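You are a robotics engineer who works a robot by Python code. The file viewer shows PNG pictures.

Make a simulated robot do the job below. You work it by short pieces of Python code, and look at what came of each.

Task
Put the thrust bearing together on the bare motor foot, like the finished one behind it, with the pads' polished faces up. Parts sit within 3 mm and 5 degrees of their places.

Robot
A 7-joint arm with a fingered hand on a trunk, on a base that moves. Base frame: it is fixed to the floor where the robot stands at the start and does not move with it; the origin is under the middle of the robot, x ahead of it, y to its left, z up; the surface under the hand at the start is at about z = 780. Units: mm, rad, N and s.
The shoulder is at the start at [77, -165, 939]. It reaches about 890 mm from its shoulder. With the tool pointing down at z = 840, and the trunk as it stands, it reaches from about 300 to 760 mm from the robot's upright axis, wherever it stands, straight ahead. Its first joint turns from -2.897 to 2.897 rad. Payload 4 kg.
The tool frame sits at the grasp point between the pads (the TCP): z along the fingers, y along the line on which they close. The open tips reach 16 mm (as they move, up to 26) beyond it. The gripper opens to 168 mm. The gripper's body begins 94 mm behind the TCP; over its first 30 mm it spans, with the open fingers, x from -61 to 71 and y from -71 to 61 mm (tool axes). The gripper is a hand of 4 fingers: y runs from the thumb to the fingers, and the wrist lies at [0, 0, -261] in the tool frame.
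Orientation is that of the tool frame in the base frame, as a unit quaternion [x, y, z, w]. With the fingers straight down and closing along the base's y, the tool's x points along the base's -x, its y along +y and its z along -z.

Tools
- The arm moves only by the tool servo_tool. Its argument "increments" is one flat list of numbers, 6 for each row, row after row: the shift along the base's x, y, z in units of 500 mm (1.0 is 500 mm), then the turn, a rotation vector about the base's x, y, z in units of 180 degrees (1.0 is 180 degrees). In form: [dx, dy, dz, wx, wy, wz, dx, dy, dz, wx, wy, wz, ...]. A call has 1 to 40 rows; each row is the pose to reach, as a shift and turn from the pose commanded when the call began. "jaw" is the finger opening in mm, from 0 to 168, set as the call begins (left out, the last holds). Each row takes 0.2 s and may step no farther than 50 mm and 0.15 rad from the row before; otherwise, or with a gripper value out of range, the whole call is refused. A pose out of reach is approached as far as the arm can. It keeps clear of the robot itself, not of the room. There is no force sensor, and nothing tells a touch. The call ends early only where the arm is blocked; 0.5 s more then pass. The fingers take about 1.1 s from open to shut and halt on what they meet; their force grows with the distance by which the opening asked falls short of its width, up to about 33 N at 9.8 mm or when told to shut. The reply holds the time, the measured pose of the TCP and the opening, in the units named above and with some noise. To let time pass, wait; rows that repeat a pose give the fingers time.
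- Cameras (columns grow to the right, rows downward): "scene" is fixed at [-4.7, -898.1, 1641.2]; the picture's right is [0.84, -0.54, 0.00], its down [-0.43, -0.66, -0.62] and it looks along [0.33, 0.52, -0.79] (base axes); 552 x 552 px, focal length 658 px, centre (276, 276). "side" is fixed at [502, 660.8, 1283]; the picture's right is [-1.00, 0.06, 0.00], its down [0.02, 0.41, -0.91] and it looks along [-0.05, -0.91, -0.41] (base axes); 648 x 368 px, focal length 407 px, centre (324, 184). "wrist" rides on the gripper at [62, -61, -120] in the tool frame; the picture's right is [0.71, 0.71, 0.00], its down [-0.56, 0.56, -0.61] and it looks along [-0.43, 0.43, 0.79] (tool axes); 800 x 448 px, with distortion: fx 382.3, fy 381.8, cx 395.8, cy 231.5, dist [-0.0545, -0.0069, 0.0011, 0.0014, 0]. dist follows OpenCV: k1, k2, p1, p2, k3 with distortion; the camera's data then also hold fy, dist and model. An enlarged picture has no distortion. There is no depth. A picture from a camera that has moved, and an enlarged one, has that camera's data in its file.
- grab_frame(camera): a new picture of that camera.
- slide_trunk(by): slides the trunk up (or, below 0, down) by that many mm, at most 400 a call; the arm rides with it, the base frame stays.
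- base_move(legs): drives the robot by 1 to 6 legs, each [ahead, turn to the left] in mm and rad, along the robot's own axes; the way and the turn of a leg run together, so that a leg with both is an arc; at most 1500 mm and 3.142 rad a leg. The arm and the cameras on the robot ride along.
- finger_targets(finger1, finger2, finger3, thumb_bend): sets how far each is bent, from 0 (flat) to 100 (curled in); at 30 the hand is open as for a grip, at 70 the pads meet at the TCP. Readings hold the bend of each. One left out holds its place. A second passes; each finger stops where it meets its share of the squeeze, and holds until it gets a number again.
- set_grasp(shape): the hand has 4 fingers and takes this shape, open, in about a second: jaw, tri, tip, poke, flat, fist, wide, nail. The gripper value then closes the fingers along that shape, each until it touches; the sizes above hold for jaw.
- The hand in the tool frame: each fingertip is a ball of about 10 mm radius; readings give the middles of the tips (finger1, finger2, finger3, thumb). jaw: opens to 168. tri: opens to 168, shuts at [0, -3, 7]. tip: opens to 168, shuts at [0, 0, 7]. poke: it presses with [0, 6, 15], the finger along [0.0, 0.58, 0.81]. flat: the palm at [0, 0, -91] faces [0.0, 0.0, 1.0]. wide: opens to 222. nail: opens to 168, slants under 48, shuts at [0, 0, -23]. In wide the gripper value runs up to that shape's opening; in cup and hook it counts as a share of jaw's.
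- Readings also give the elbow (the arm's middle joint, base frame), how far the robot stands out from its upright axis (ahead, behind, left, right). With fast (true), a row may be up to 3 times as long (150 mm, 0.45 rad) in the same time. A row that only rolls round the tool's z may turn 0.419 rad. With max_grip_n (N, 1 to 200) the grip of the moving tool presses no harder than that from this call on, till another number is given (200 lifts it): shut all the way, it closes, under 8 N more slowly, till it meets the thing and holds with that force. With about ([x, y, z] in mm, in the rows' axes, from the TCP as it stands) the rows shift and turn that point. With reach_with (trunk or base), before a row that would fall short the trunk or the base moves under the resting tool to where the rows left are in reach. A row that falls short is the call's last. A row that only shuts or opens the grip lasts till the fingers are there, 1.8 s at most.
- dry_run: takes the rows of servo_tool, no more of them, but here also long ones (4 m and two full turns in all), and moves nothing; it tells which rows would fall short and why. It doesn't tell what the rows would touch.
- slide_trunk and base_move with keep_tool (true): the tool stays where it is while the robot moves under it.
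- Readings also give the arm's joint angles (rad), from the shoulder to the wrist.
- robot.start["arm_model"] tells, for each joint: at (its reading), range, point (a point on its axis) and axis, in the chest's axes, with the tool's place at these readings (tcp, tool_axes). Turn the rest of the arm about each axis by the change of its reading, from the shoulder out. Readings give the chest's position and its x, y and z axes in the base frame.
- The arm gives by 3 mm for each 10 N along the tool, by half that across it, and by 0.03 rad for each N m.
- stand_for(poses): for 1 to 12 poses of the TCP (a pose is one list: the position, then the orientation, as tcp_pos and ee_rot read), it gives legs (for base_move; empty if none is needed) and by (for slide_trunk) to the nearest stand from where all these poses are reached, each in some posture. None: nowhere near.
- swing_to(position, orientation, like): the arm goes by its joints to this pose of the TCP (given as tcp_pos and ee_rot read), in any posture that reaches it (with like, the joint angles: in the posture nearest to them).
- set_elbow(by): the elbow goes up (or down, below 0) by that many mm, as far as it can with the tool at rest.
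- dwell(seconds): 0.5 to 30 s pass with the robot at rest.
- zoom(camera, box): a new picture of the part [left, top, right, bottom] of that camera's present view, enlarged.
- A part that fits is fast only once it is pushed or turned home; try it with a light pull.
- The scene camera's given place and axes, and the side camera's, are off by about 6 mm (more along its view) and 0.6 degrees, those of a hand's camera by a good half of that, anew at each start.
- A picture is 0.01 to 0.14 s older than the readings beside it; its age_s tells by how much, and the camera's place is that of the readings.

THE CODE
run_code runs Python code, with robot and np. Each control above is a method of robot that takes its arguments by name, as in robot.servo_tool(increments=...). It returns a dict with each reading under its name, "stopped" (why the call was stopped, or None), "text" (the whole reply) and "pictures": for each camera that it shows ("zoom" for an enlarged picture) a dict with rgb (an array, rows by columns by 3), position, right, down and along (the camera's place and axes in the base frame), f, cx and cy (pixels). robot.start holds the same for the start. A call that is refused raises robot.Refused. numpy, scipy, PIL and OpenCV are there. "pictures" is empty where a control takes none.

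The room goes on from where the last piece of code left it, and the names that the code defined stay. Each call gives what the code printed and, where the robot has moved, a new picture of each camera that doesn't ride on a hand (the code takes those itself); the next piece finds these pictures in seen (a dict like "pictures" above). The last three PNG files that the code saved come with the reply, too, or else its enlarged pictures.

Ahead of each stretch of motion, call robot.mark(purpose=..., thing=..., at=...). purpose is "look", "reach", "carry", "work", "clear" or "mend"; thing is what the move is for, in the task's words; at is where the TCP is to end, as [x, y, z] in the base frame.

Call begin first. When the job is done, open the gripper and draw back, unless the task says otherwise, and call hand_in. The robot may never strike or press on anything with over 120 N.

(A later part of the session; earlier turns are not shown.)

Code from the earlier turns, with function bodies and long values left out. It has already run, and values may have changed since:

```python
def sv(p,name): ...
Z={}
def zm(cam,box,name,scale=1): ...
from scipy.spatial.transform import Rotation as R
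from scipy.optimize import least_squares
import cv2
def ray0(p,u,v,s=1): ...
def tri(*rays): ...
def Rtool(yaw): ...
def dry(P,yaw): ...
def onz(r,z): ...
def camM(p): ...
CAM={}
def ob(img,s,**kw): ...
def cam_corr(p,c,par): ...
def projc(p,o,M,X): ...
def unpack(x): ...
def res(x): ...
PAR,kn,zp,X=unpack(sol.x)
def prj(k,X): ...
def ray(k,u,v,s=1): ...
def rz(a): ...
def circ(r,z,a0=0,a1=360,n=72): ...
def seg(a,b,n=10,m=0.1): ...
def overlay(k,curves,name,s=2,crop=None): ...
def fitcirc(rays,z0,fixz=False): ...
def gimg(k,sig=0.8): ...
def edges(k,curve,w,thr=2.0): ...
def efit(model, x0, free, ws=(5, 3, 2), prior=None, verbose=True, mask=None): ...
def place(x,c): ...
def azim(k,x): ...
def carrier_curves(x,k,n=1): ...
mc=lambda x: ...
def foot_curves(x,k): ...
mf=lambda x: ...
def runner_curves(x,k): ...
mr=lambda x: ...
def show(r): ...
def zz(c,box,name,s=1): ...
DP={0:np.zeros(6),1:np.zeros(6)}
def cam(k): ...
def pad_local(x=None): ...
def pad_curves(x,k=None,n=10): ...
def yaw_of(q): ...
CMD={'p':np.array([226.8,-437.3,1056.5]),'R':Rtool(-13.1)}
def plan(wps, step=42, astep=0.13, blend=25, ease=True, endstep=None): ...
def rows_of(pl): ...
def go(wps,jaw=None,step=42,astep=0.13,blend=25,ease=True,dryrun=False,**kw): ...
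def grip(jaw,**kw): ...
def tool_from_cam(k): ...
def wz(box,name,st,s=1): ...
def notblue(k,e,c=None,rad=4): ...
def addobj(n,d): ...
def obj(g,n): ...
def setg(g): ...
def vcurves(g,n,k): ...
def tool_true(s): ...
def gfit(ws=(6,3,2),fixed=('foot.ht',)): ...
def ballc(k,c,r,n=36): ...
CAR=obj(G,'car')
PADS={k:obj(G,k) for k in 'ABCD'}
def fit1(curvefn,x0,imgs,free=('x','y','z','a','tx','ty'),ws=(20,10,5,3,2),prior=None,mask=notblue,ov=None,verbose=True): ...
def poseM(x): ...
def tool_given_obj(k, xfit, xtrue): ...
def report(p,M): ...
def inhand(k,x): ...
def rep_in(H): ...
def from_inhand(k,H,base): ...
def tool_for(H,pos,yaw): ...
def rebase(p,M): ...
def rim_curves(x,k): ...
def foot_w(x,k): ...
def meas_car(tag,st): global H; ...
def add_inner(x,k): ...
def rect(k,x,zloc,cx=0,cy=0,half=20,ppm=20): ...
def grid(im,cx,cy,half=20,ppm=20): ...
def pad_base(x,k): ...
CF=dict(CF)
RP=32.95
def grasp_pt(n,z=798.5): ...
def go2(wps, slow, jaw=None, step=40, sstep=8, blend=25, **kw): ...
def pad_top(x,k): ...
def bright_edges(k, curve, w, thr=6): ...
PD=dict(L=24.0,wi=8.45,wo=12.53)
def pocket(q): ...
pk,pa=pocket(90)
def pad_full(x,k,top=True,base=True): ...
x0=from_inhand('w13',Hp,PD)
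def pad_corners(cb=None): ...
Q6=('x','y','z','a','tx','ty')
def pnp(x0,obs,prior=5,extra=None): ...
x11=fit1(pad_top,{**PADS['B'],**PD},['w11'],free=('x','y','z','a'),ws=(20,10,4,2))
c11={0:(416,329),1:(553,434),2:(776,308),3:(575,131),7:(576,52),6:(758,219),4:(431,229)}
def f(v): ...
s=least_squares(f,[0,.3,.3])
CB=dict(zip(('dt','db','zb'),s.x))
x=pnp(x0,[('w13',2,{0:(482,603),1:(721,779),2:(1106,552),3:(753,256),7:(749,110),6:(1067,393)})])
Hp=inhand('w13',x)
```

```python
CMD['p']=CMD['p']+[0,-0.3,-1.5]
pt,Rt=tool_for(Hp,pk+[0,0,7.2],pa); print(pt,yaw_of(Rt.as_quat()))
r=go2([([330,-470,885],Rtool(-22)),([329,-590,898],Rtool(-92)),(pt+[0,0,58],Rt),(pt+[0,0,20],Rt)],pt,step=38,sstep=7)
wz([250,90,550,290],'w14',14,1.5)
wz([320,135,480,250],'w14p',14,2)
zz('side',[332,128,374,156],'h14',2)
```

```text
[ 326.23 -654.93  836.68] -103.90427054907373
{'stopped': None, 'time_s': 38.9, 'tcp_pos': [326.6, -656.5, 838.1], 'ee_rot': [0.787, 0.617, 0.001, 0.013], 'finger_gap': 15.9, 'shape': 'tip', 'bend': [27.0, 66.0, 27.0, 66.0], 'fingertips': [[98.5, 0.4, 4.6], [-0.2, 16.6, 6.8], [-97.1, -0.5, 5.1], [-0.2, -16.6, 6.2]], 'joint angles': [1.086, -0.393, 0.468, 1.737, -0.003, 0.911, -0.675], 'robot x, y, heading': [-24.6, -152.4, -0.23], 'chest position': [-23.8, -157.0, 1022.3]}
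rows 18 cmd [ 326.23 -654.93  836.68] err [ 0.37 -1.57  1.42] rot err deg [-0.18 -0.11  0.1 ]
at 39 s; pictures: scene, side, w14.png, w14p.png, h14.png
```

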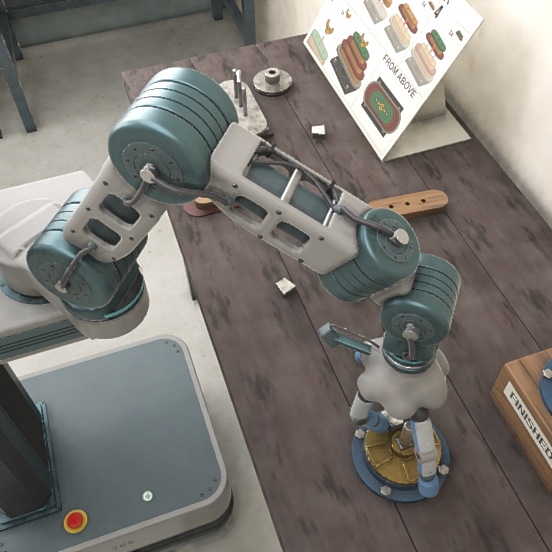

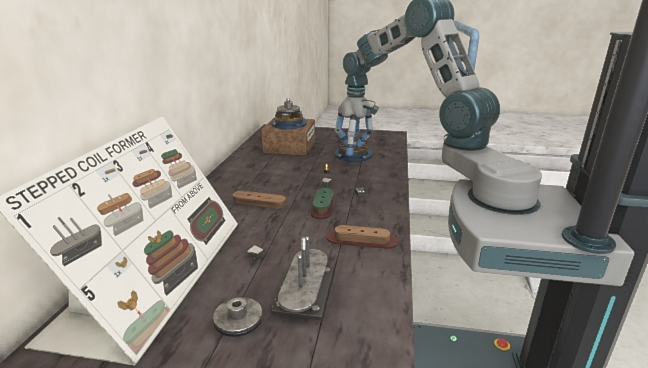

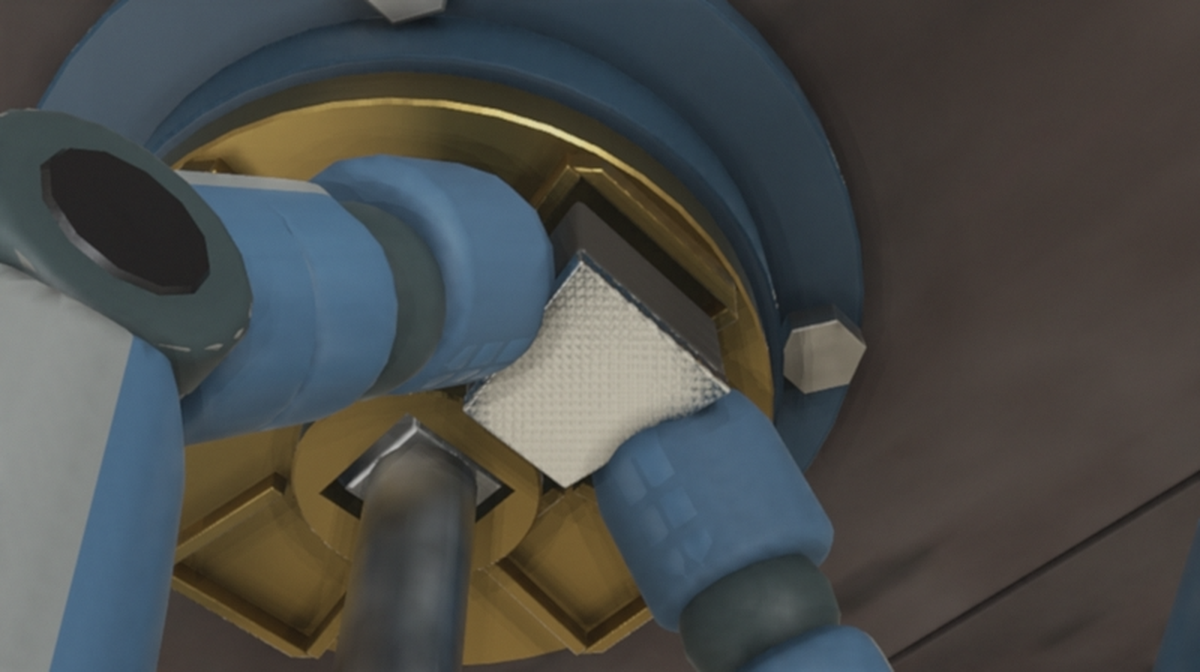

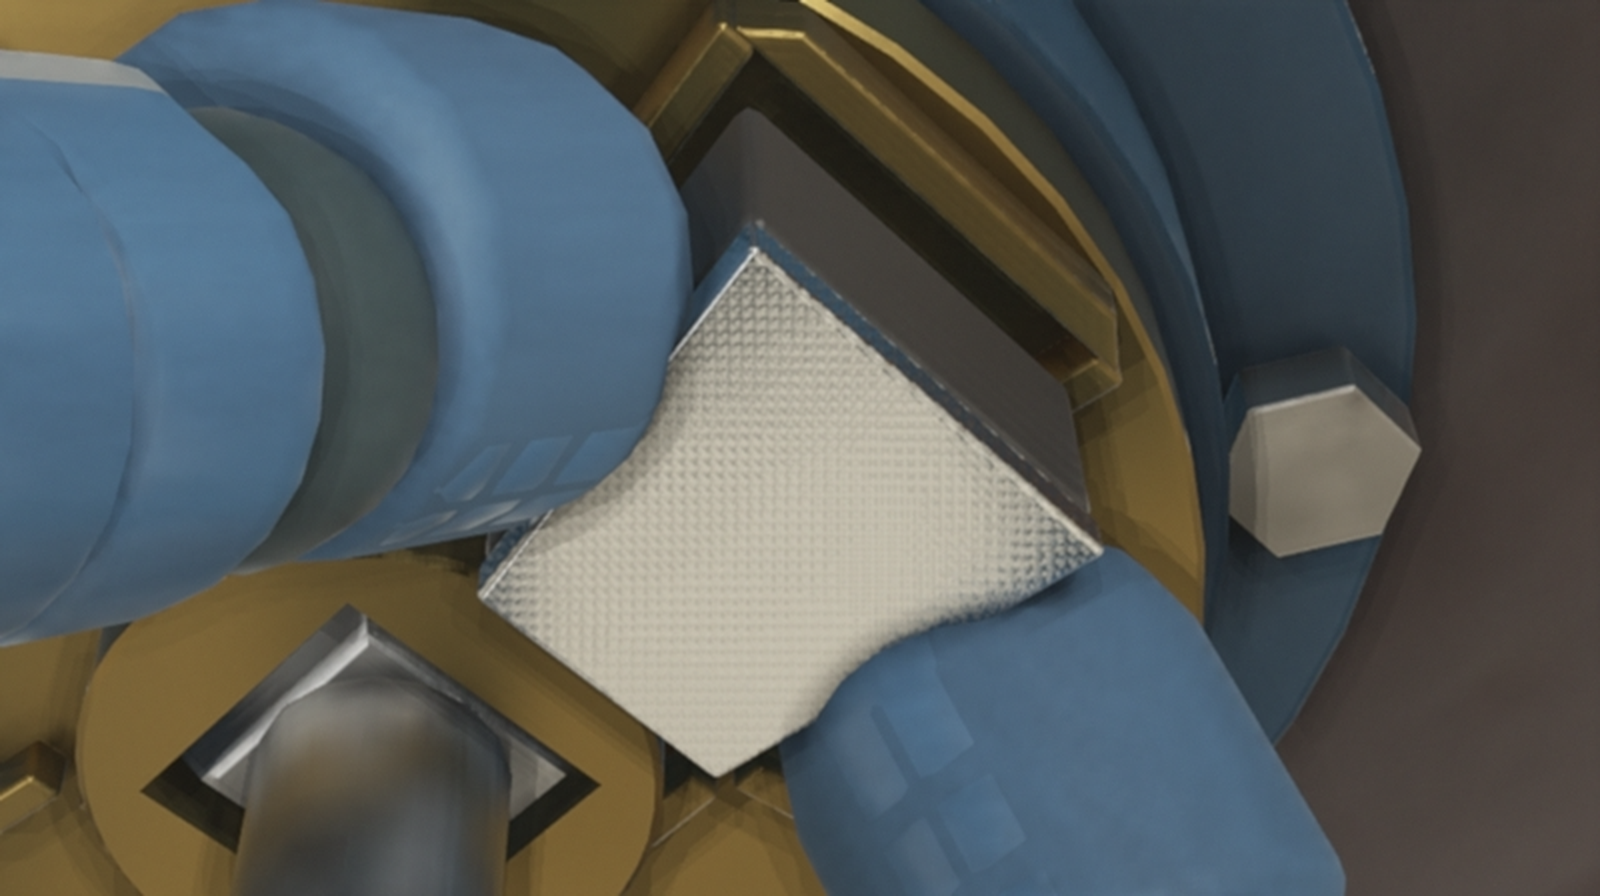

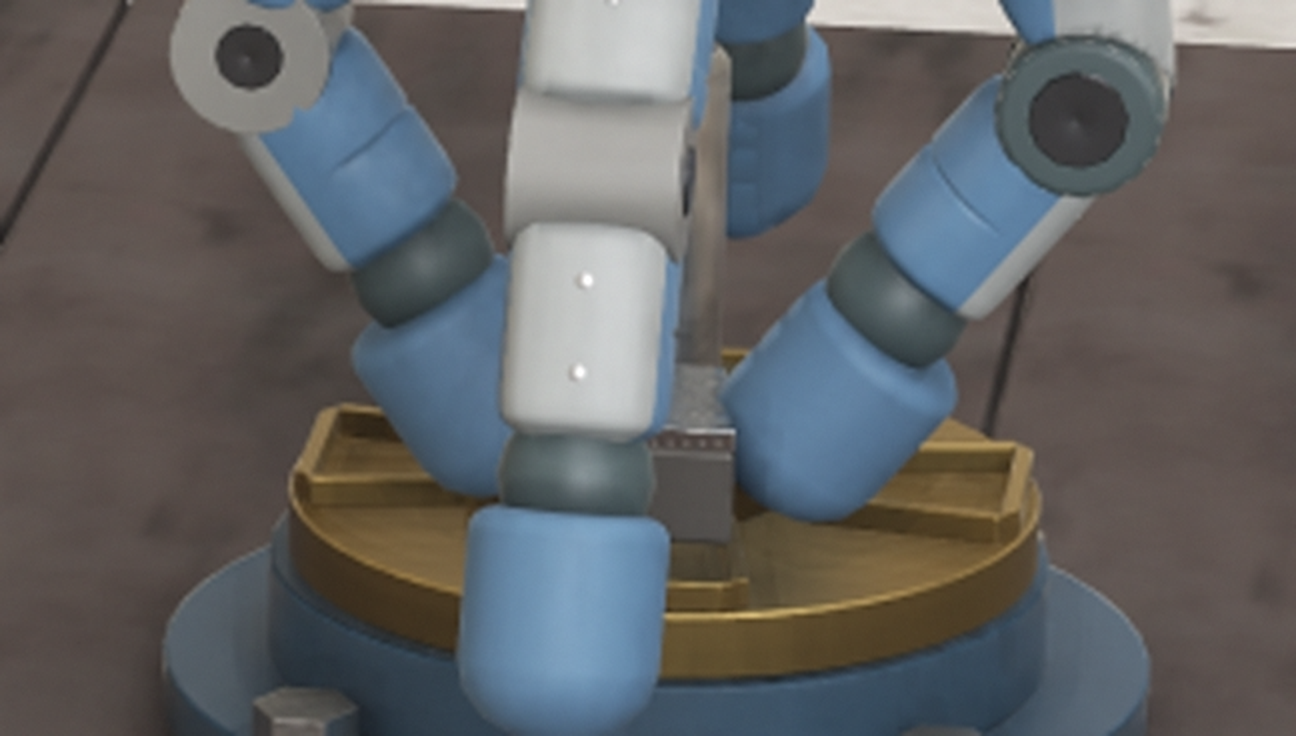

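```python
from scipy.spatial import ConvexHull
def mkmask(padposes,xc):
    def m(k,e,c):
        ok=notblue(k,e,c)
        hulls=[place(p,pad_corners()) for p in padposes]+[place(xc,np.vstack([circ(8,22,n=16),circ(8,71,n=16)]))]
        for Hh in hulls:
            uv=prj(k,Hh); eq=ConvexHull(uv).equations; ok&=((e@eq[:,:2].T+eq[:,2]).max(1)>5)
        # the hub hides what is lower and behind it
        uv=prj(k,place(xc,np.vstack([circ(17,8.3,n=24),circ(17,21.4,n=24)]))); eq=ConvexHull(uv).equations
        low=(c[:,2]-xc['z'])<17; ok&=~(low&((e@eq[:,:2].T+eq[:,2]).max(1)<4))
        return ok
    return m
def carrier_c2(x,k):
    c=carrier_curves(x,k); return c[:5]+c[6:]
def rel_pad(xp,xc,q):
    A,a=poseM(xp); B,b=poseM(xc); Bq=B@rz(q); o=b+Bq@[RP,0,CAR['hp']]
    d=Bq.T@(a-o); e=R.from_matrix(Bq.T@A).as_euler('zyx',degrees=True)
    dw=rz(CF['a']+q)@d
    print('pad vs pocket: radial,tangential,height',d,' yaw,pitch,roll',e,' in base',dw); return dw,e
xp=pnp(from_inhand('w14p',Hp,PD),[('w14p',2,{0:(479,597),1:(718,778),2:(1104,551),3:(754,249),7:(749,108),6:(1067,391)})]); Hp=inhand('w14p',xp); rep_in(Hp)
xc=fit1(carrier_c2,CF,['w14','w14p'],free=('x','y','z'),ws=(20,12,6),mask=mkmask([xp],CF))
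xc=fit1(carrier_c2,xc,['w14','w14p'],ws=(5,3,2),mask=mkmask([xp],xc),prior={'tx':(0,.12),'ty':(0,.12)})
overlay('w14',carrier_c2(xc,'w14')+pad_full(xp,'w14'),'o1',2)
dw,e=rel_pad(xp,xc,90)
report(*tool_given_obj('w14',xc,CF))
xt=dict(xp); p,M=tool_given_obj('w14',xc,CF)
def true_obj(xp,xc,xtrue):
    A,a=poseM(xp); B,b=poseM(xc); C,c=poseM(xtrue); A2=C@B.T@A; a2=C@B.T@(a-b)+c
    yaw=np.degrees(np.arctan2(A2[1,0],A2[0,0])); t=np.degrees(R.from_matrix(A2@rz(yaw).T).as_rotvec())
    return {**xp,'x':a2[0],'y':a2[1],'z':a2[2],'a':yaw,'tx':t[0],'ty':t[1]}
overlay('h14',pad_full(true_obj(xp,xc,CF),'h14')+carrier_curves(CF,'h14')[5:],'o2',2)
```

```text
pnp [ 325.3  -654.52  817.73   76.49   -1.33    0.12] sd [0.2  0.27 0.39 0.22 0.39 0.39] max 1.12
in hand (upright axes): pos [ -1.22   0.49 -19.25] euler zyx [-179.71   -0.5    -0.97]
{'x': (318.38, 0.03), 'y': (-686.6, 0.05), 'z': (801.48, 0.09)} n 188 med 0.5
{'x': (318.22, 0.08), 'y': (-686.34, 0.11), 'z': (801.82, 0.15), 'a': (-13.29, 0.09), 'tx': (0.25, 0.12), 'ty': (0.26, 0.15)} n 185 med 0.23
pad vs pocket: radial,tangential,height [-0.31  0.51  7.52]  yaw,pitch,roll [-0.22  1.5  -0.5 ]  in base [-0.56 -0.19  7.52]
tool [ 325.88 -654.84  836.9 ] yaw -103.73 tilt(about x,y) [-1.33 -1.2 ]
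at 39 s; pictures: o1.png, o2.png
```

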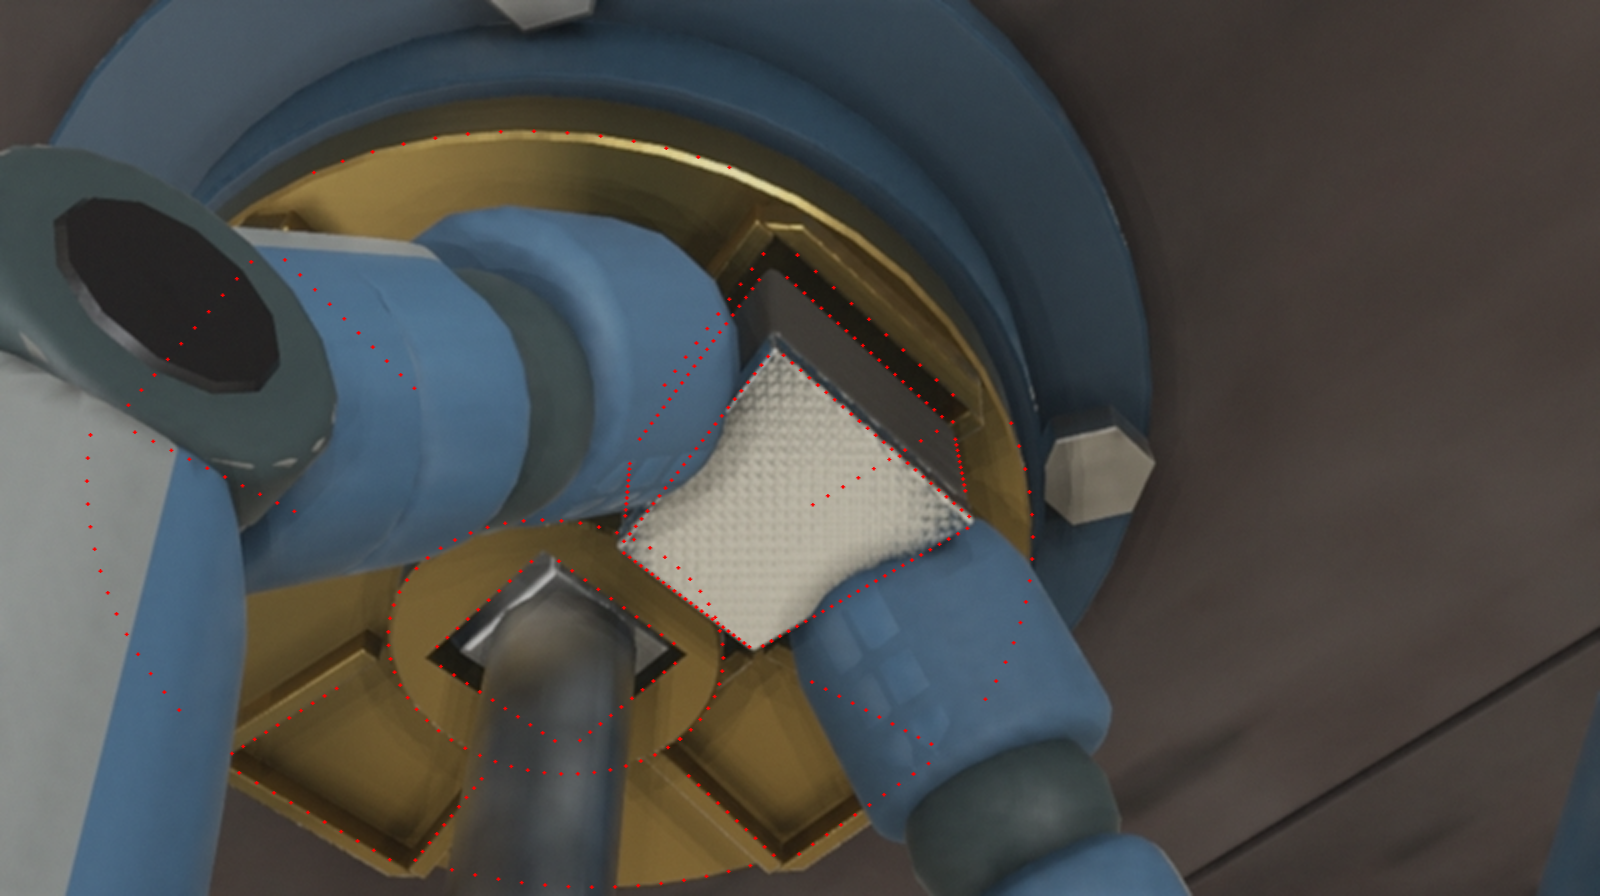

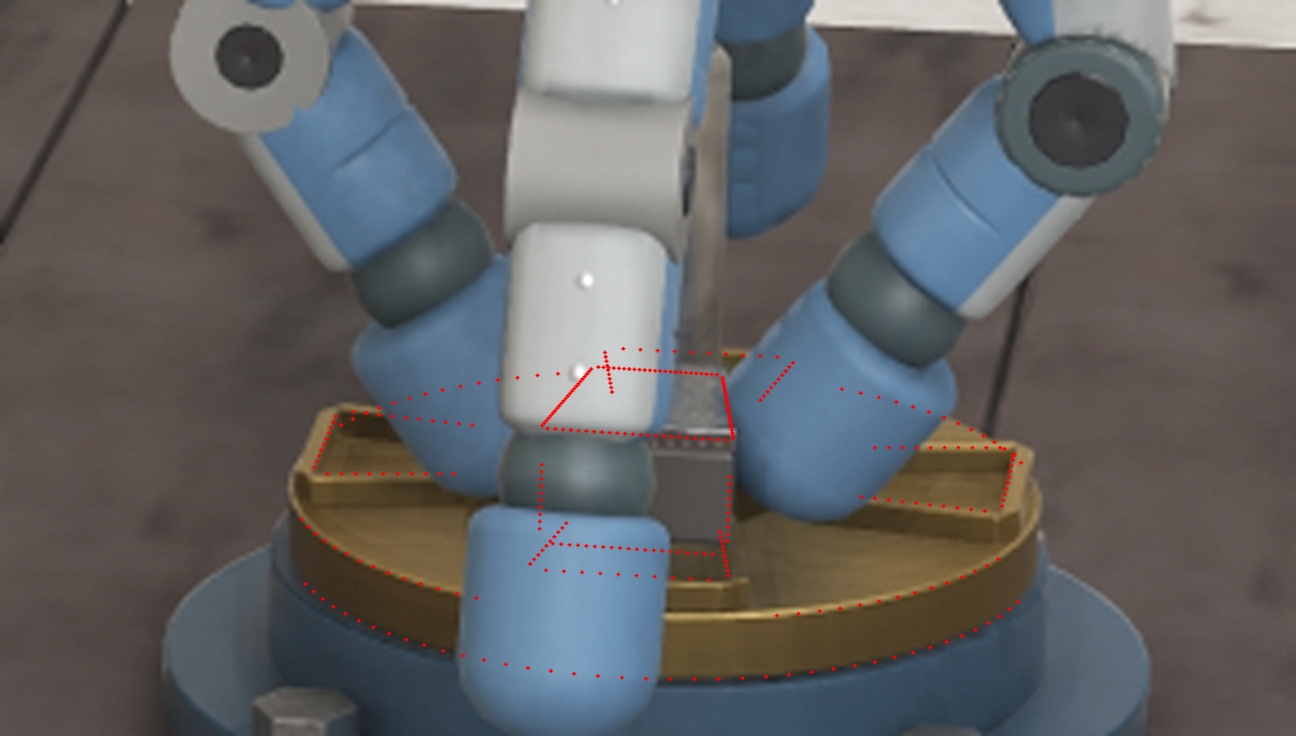

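```python
def anchor(k,st,xc,xtrue):
    # shift the wrist camera of stance st so that the object fitted at xc lies at its true pose
    B,b=poseM(xc); C,c=poseM(xtrue); Q=C@B.T; o=cam(k)[0]; d=DP.get(st,np.zeros(6))
    Rn=R.from_matrix(Q)*R.from_rotvec(d[:3]/1000); o0=cam_corr(Z[k],'wrist',PAR)[0]
    DP[st]=np.r_[Rn.as_rotvec()*1000,Q@(o-b)+c-o0]
def pnp2(x0,obs,tprior=(0,0,3),sprior=0.007):
    def f(v):
        x={**x0,**dict(zip(Q6,v))}; r=[]
        for k,s,corners in obs:
            C=pad_corners(); sc=v[6] if CAM[k]=='wrist' else 1
            uv=prj(k,place(x,(C-[0,0,8])*sc+[0,0,8])); r+=[(uv[i]-((np.array(c)+.5)/s-.5))/(1 if i<4 else 1.5) for i,c in corners.items()]
        return np.r_[np.concatenate(r),(v[4]-tprior[0])/tprior[2],(v[5]-tprior[1])/tprior[2],(v[6]-1)/sprior]
    r=least_squares(f,[x0.get(q,0) for q in Q6]+[1]); print('pnp',r.x[:6],'scale',round(r.x[6],4),'sd',np.sqrt(np.diag(np.linalg.inv(r.jac.T@r.jac))),'res',r.fun.round(1)); return {**x0,**dict(zip(Q6,map(float,r.x)))}
xt=true_obj(xp,xc,CF); anchor('w14',14,xc,CF)
zz('side',[346,138,364,154],'h14b',2)
overlay('h14b',pad_full(xt,'h14b')+carrier_curves(CF,'h14b')[5:],'o2',2)
cw={0:(479,597),1:(718,778),2:(1104,551),3:(754,249),7:(749,108),6:(1067,391)}
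xt=pnp2(xt,[('w14p',2,cw),('h14',2,{3:(736,431),7:(728,540)})]); dw,e=rel_pad(xt,{**CF,'tx':0,'ty':0},90)
```

```text
pnp [ 326.57 -653.46  818.92   76.5    -1.42   -0.  ] scale 0.992 sd [0.12 0.15 0.25 0.21 0.37 0.36 0.  ] res [ 0.5  0.9 -0.4 -1.   0.9  1.3 -0.2 -0.4 -0.5 -0.6 -0.3  0.2  0.6  0.5  1.   1.1 -0.5 -0.  -1.1]
pad vs pocket: radial,tangential,height [0.32 1.15 8.79]  yaw,pitch,roll [-0.26  1.38 -0.33]  in base [-1.05  0.58  8.79]
at 39 s; pictures: h14b.png, o2.png
```

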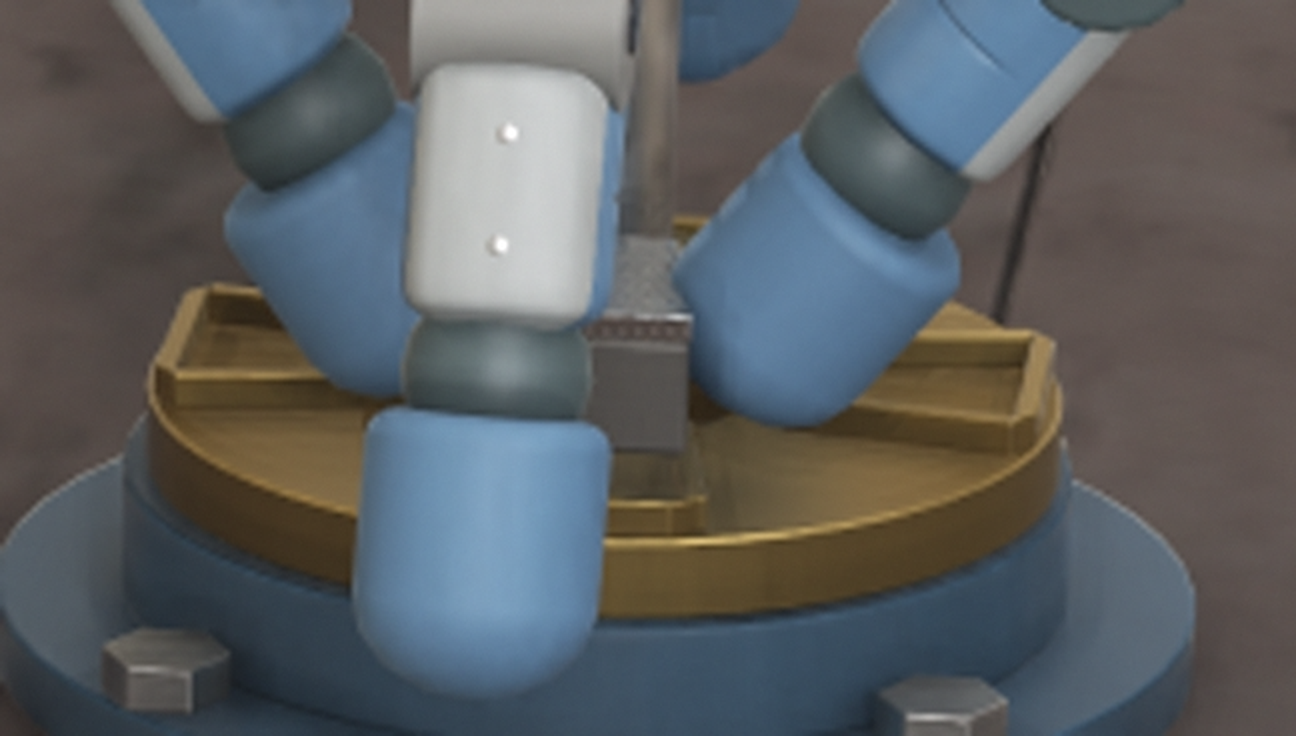

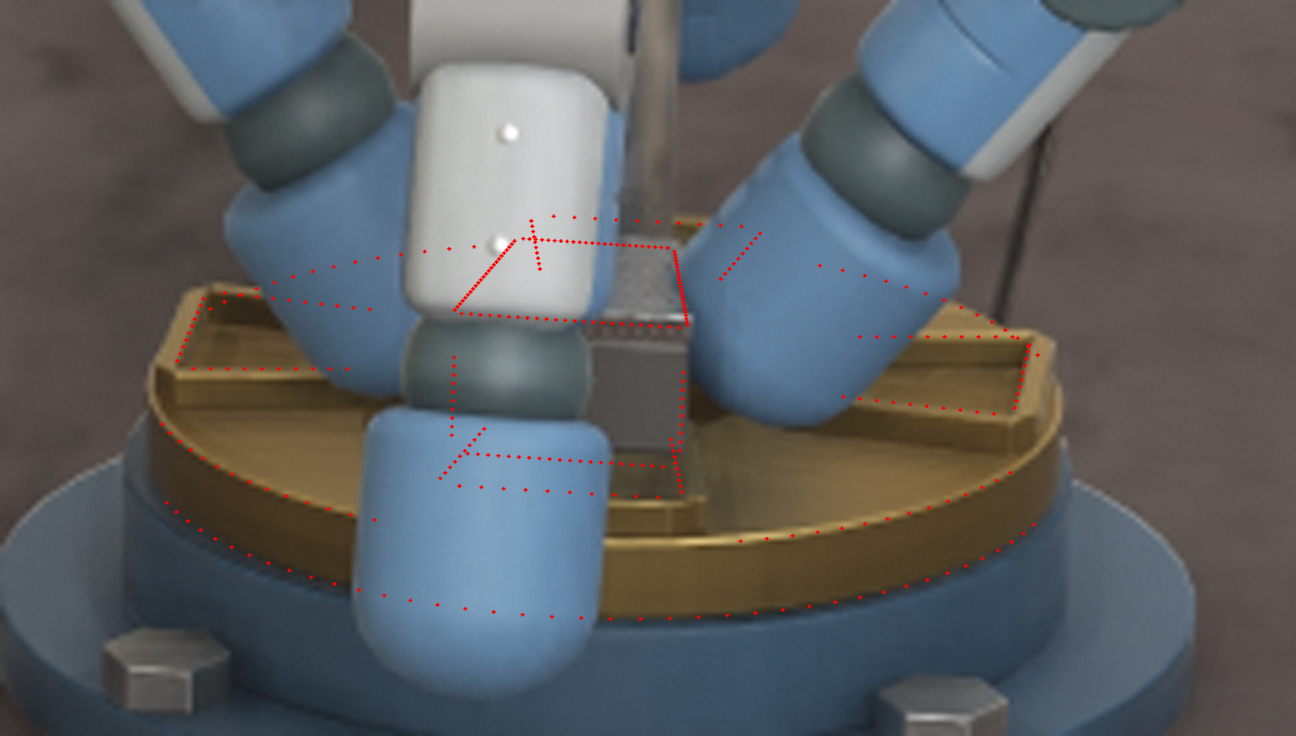

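```python
r=go([(CMD['p']+[0.9,-0.45,-3.6],R.from_rotvec(np.radians([0.5,0,0.2]))*CMD['R'])],step=2,ease=False)
def track(kref,knew,corners,s,win=14,srch=10):
    # follow picked corners from one enlargement to the next by template matching
    a=cv2.cvtColor(Z[kref]['rgb'],cv2.COLOR_RGB2GRAY).astype(np.float32); b=cv2.cvtColor(Z[knew]['rgb'],cv2.COLOR_RGB2GRAY).astype(np.float32); out={}
    for i,c in corners.items():
        u,v=(np.array(c)+.5)/s-.5; t=cv2.getRectSubPix(a,(2*win+1,)*2,(u,v)); w=cv2.getRectSubPix(b,(2*(win+srch)+1,)*2,(u,v))
        m=cv2.matchTemplate(w,t,cv2.TM_CCOEFF_NORMED); m=cv2.resize(m,None,fx=4,fy=4,interpolation=cv2.INTER_CUBIC); j=np.unravel_index(m.argmax(),m.shape)
        out[i]=(round(c[0]+((j[1]+.5)/4-.5-srch)*s,1),round(c[1]+((j[0]+.5)/4-.5-srch)*s,1))
    return out
def look_pad(st,q,others=(),sbox=[332,128,374,156],wbox=[250,90,550,290]):
    k=f'w{st}'; wz(wbox,k,st); wz([320,135,480,250],k+'p',st,2); zz('side',sbox,f'h{st}',2)
    xp=from_inhand(k,Hp,PD); x0=dict(CF)
    # first guess for the carrier from the last anchoring
    xc=fit1(carrier_c2,x0,[k,k+'p'],free=('x','y','z'),ws=(22,12,6),mask=mkmask([xp]+list(others),x0),verbose=False)
    xc=fit1(carrier_c2,xc,[k,k+'p'],ws=(5,3,2),mask=mkmask([xp]+list(others),xc),prior={'tx':(0,.12),'ty':(0,.12)})
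    xt=true_obj(xp,xc,CF); report(*tool_given_obj(k,xc,CF)); anchor(k,st,xc,CF)
    rel_pad(xt,{**CF,'tx':0,'ty':0},q); return xt
xt=look_pad(15,90)
cw=track('w14p','w15p',cw,2); print(cw)
overlay('w15p',carrier_c2(CF,'w15p')+pad_full(xt,'w15p'),'o1',2)
```

```text
{'stopped': None, 'time_s': 39.5, 'tcp_pos': [327.1, -657.1, 833.6], 'ee_rot': [0.787, 0.617, 0.005, 0.013], 'finger_gap': 15.9, 'shape': 'tip', 'bend': [27.0, 66.0, 27.0, 66.0], 'fingertips': [[98.5, 0.4, 4.6], [-0.2, 16.6, 6.8], [-97.1, -0.5, 5.1], [-0.2, -16.6, 6.2]], 'joint angles': [1.086, -0.386, 0.483, 1.73, -0.016, 0.906, -0.672], 'robot x, y, heading': [-24.6, -152.4, -0.231], 'chest position': [-23.8, -157.1, 1022.3]}
rows 2 cmd [ 327.13 -655.38  833.08] err [-0.03 -1.72  0.52] rot err deg [-0.4  -0.47 -0.1 ]
{'x': (318.76, 0.06), 'y': (-685.84, 0.12), 'z': (801.73, 0.16), 'a': (-13.32, 0.12), 'tx': (0.1, 0.14), 'ty': (-0.0, 0.1)} n 195 med 0.39
tool [ 326.95 -656.02  832.75] yaw -103.79 tilt(about x,y) [-0.65 -1.31]
pad vs pocket: radial,tangential,height [-0.98 -0.78  3.38]  yaw,pitch,roll [-0.28  0.82 -0.45]  in base [ 0.53 -1.13  3.38]
{0: (np.float64(478.2), np.float64(596.2)), 1: (np.float64(717.2), np.float64(778.2)), 2: (np.float64(1103.2), np.float64(550.2)), 3: (np.float64(753.2), np.float64(248.2)), 7: (np.float64(749.2), np.float64(110.2)), 6: (np.float64(1071.8), np.float64(409.2))}
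at 40 s; pictures: scene, side, w15p.png, h15.png, o1.png
```

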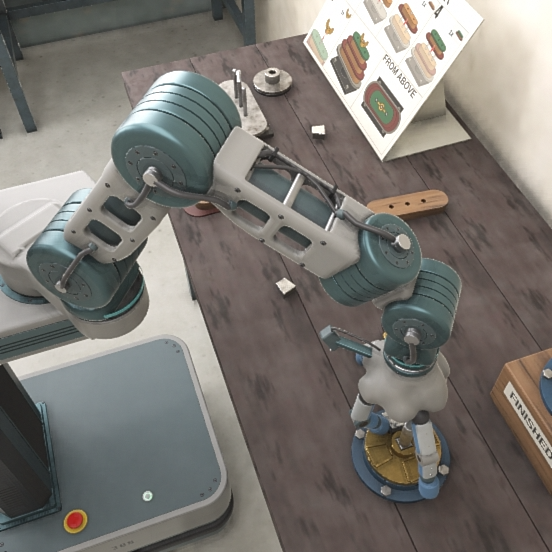

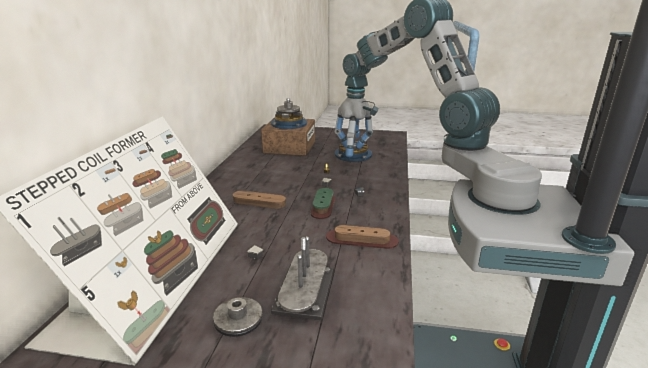

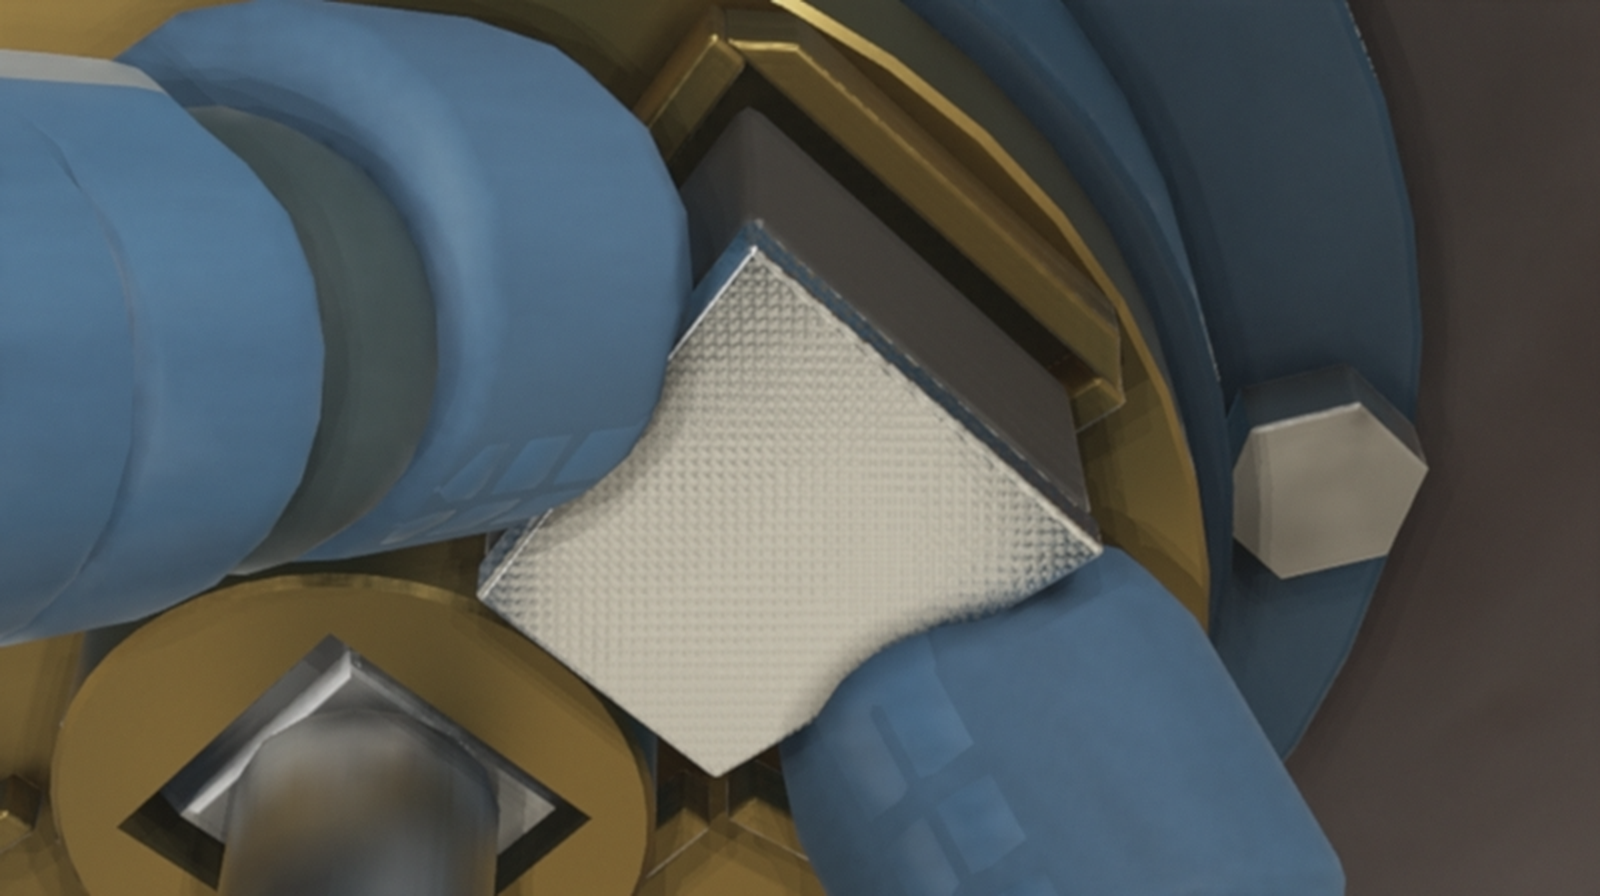

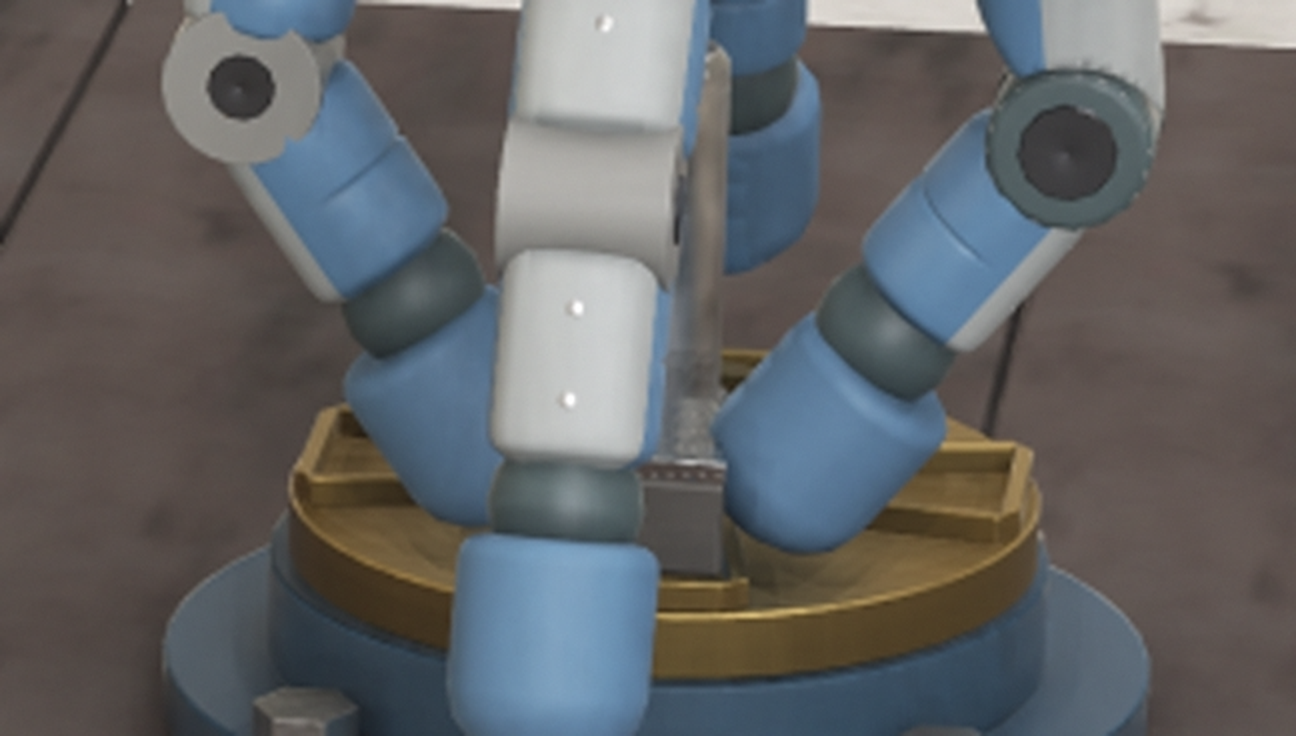

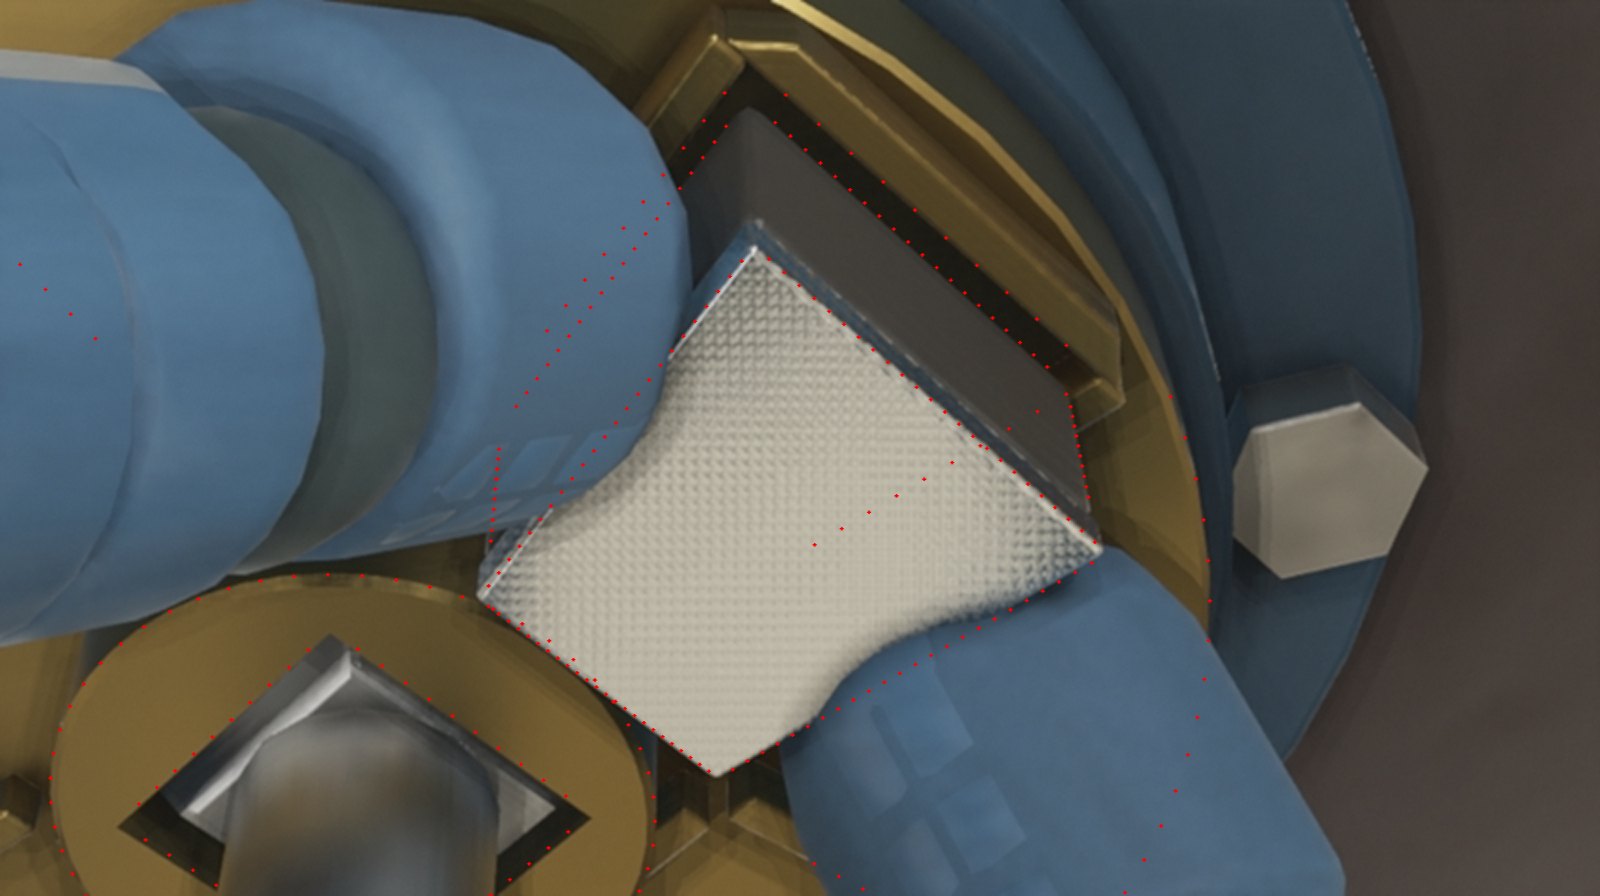

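```python
CF0={**CF,'tx':0,'ty':0}
cw[6]=(1067,391)
xt=pnp2(xt,[('w15p',2,cw),('h15',2,{3:(726,461),7:(720,572)})]); dw,e=rel_pad(xt,CF0,90)
assert np.abs(dw[:2]).max()<0.8
r=go([(CMD['p']+[-dw[0],-dw[1]+0.05,-0.6],CMD['R']),(CMD['p']+[-dw[0],-dw[1]+0.05,-dw[2]+0.3],CMD['R'])],step=1.6,blend=0.2,ease=False)
xt=look_pad(16,90)
cw=track('w15p','w16p',cw,2); print(cw)
overlay('w16p',carrier_c2(CF,'w16p')+pad_full(xt,'w16p'),'o1',2)
```

```text
pnp [ 327.8  -654.66  814.46   76.5    -0.97   -0.36] scale 0.993 sd [0.12 0.15 0.25 0.21 0.37 0.37 0.  ] res [ 0.7  0.9 -0.2 -1.1  0.7  1.4 -0.4 -0.6 -0.8 -1.2 -0.5  0.5 -0.   0.1 -0.3  0.2 -0.3 -0.1 -1. ]
pad vs pocket: radial,tangential,height [-0.56 -0.32  4.33]  yaw,pitch,roll [-0.26  0.86 -0.57]  in base [ 0.18 -0.62  4.33]
{'stopped': None, 'time_s': 40.3, 'tcp_pos': [327.5, -655.3, 829.9], 'ee_rot': [0.787, 0.617, 0.005, 0.013], 'finger_gap': 15.9, 'shape': 'tip', 'bend': [27.0, 66.0, 27.0, 66.0], 'fingertips': [[98.5, 0.4, 4.6], [-0.2, 16.6, 6.8], [-97.1, -0.5, 5.1], [-0.2, -16.6, 6.2]], 'joint angles': [1.086, -0.387, 0.485, 1.738, -0.016, 0.894, -0.672], 'robot x, y, heading': [-24.6, -152.4, -0.231], 'chest position': [-23.7, -157.2, 1022.3]}
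rows 3 cmd [ 326.95 -654.71  829.05] err [ 0.55 -0.59  0.85] rot err deg [-0.4  -0.47 -0.1 ]
{'x': (318.46, 0.06), 'y': (-686.41, 0.1), 'z': (801.64, 0.13), 'a': (-13.48, 0.13), 'tx': (-0.02, 0.09), 'ty': (-0.0, 0.1)} n 176 med 0.31
tool [ 326.53 -654.89  829.29] yaw -103.62 tilt(about x,y) [-0.63 -1.24]
pad vs pocket: radial,tangential,height [ 0.02 -0.09 -0.08]  yaw,pitch,roll [-0.1   0.81 -0.38]  in base [ 0.1   0.   -0.08]
{0: (np.float64(478.0), np.float64(597.4)), 1: (np.float64(717.0), np.float64(777.4)), 2: (np.float64(1102.4), np.float64(553.4)), 3: (np.float64(752.4), np.float64(253.4)), 7: (np.float64(770.0), np.float64(89.4)), 6: (np.float64(1046.2), np.float64(407.8))}
at 40 s; pictures: scene, side, w16p.png, h16.png, o1.png
```

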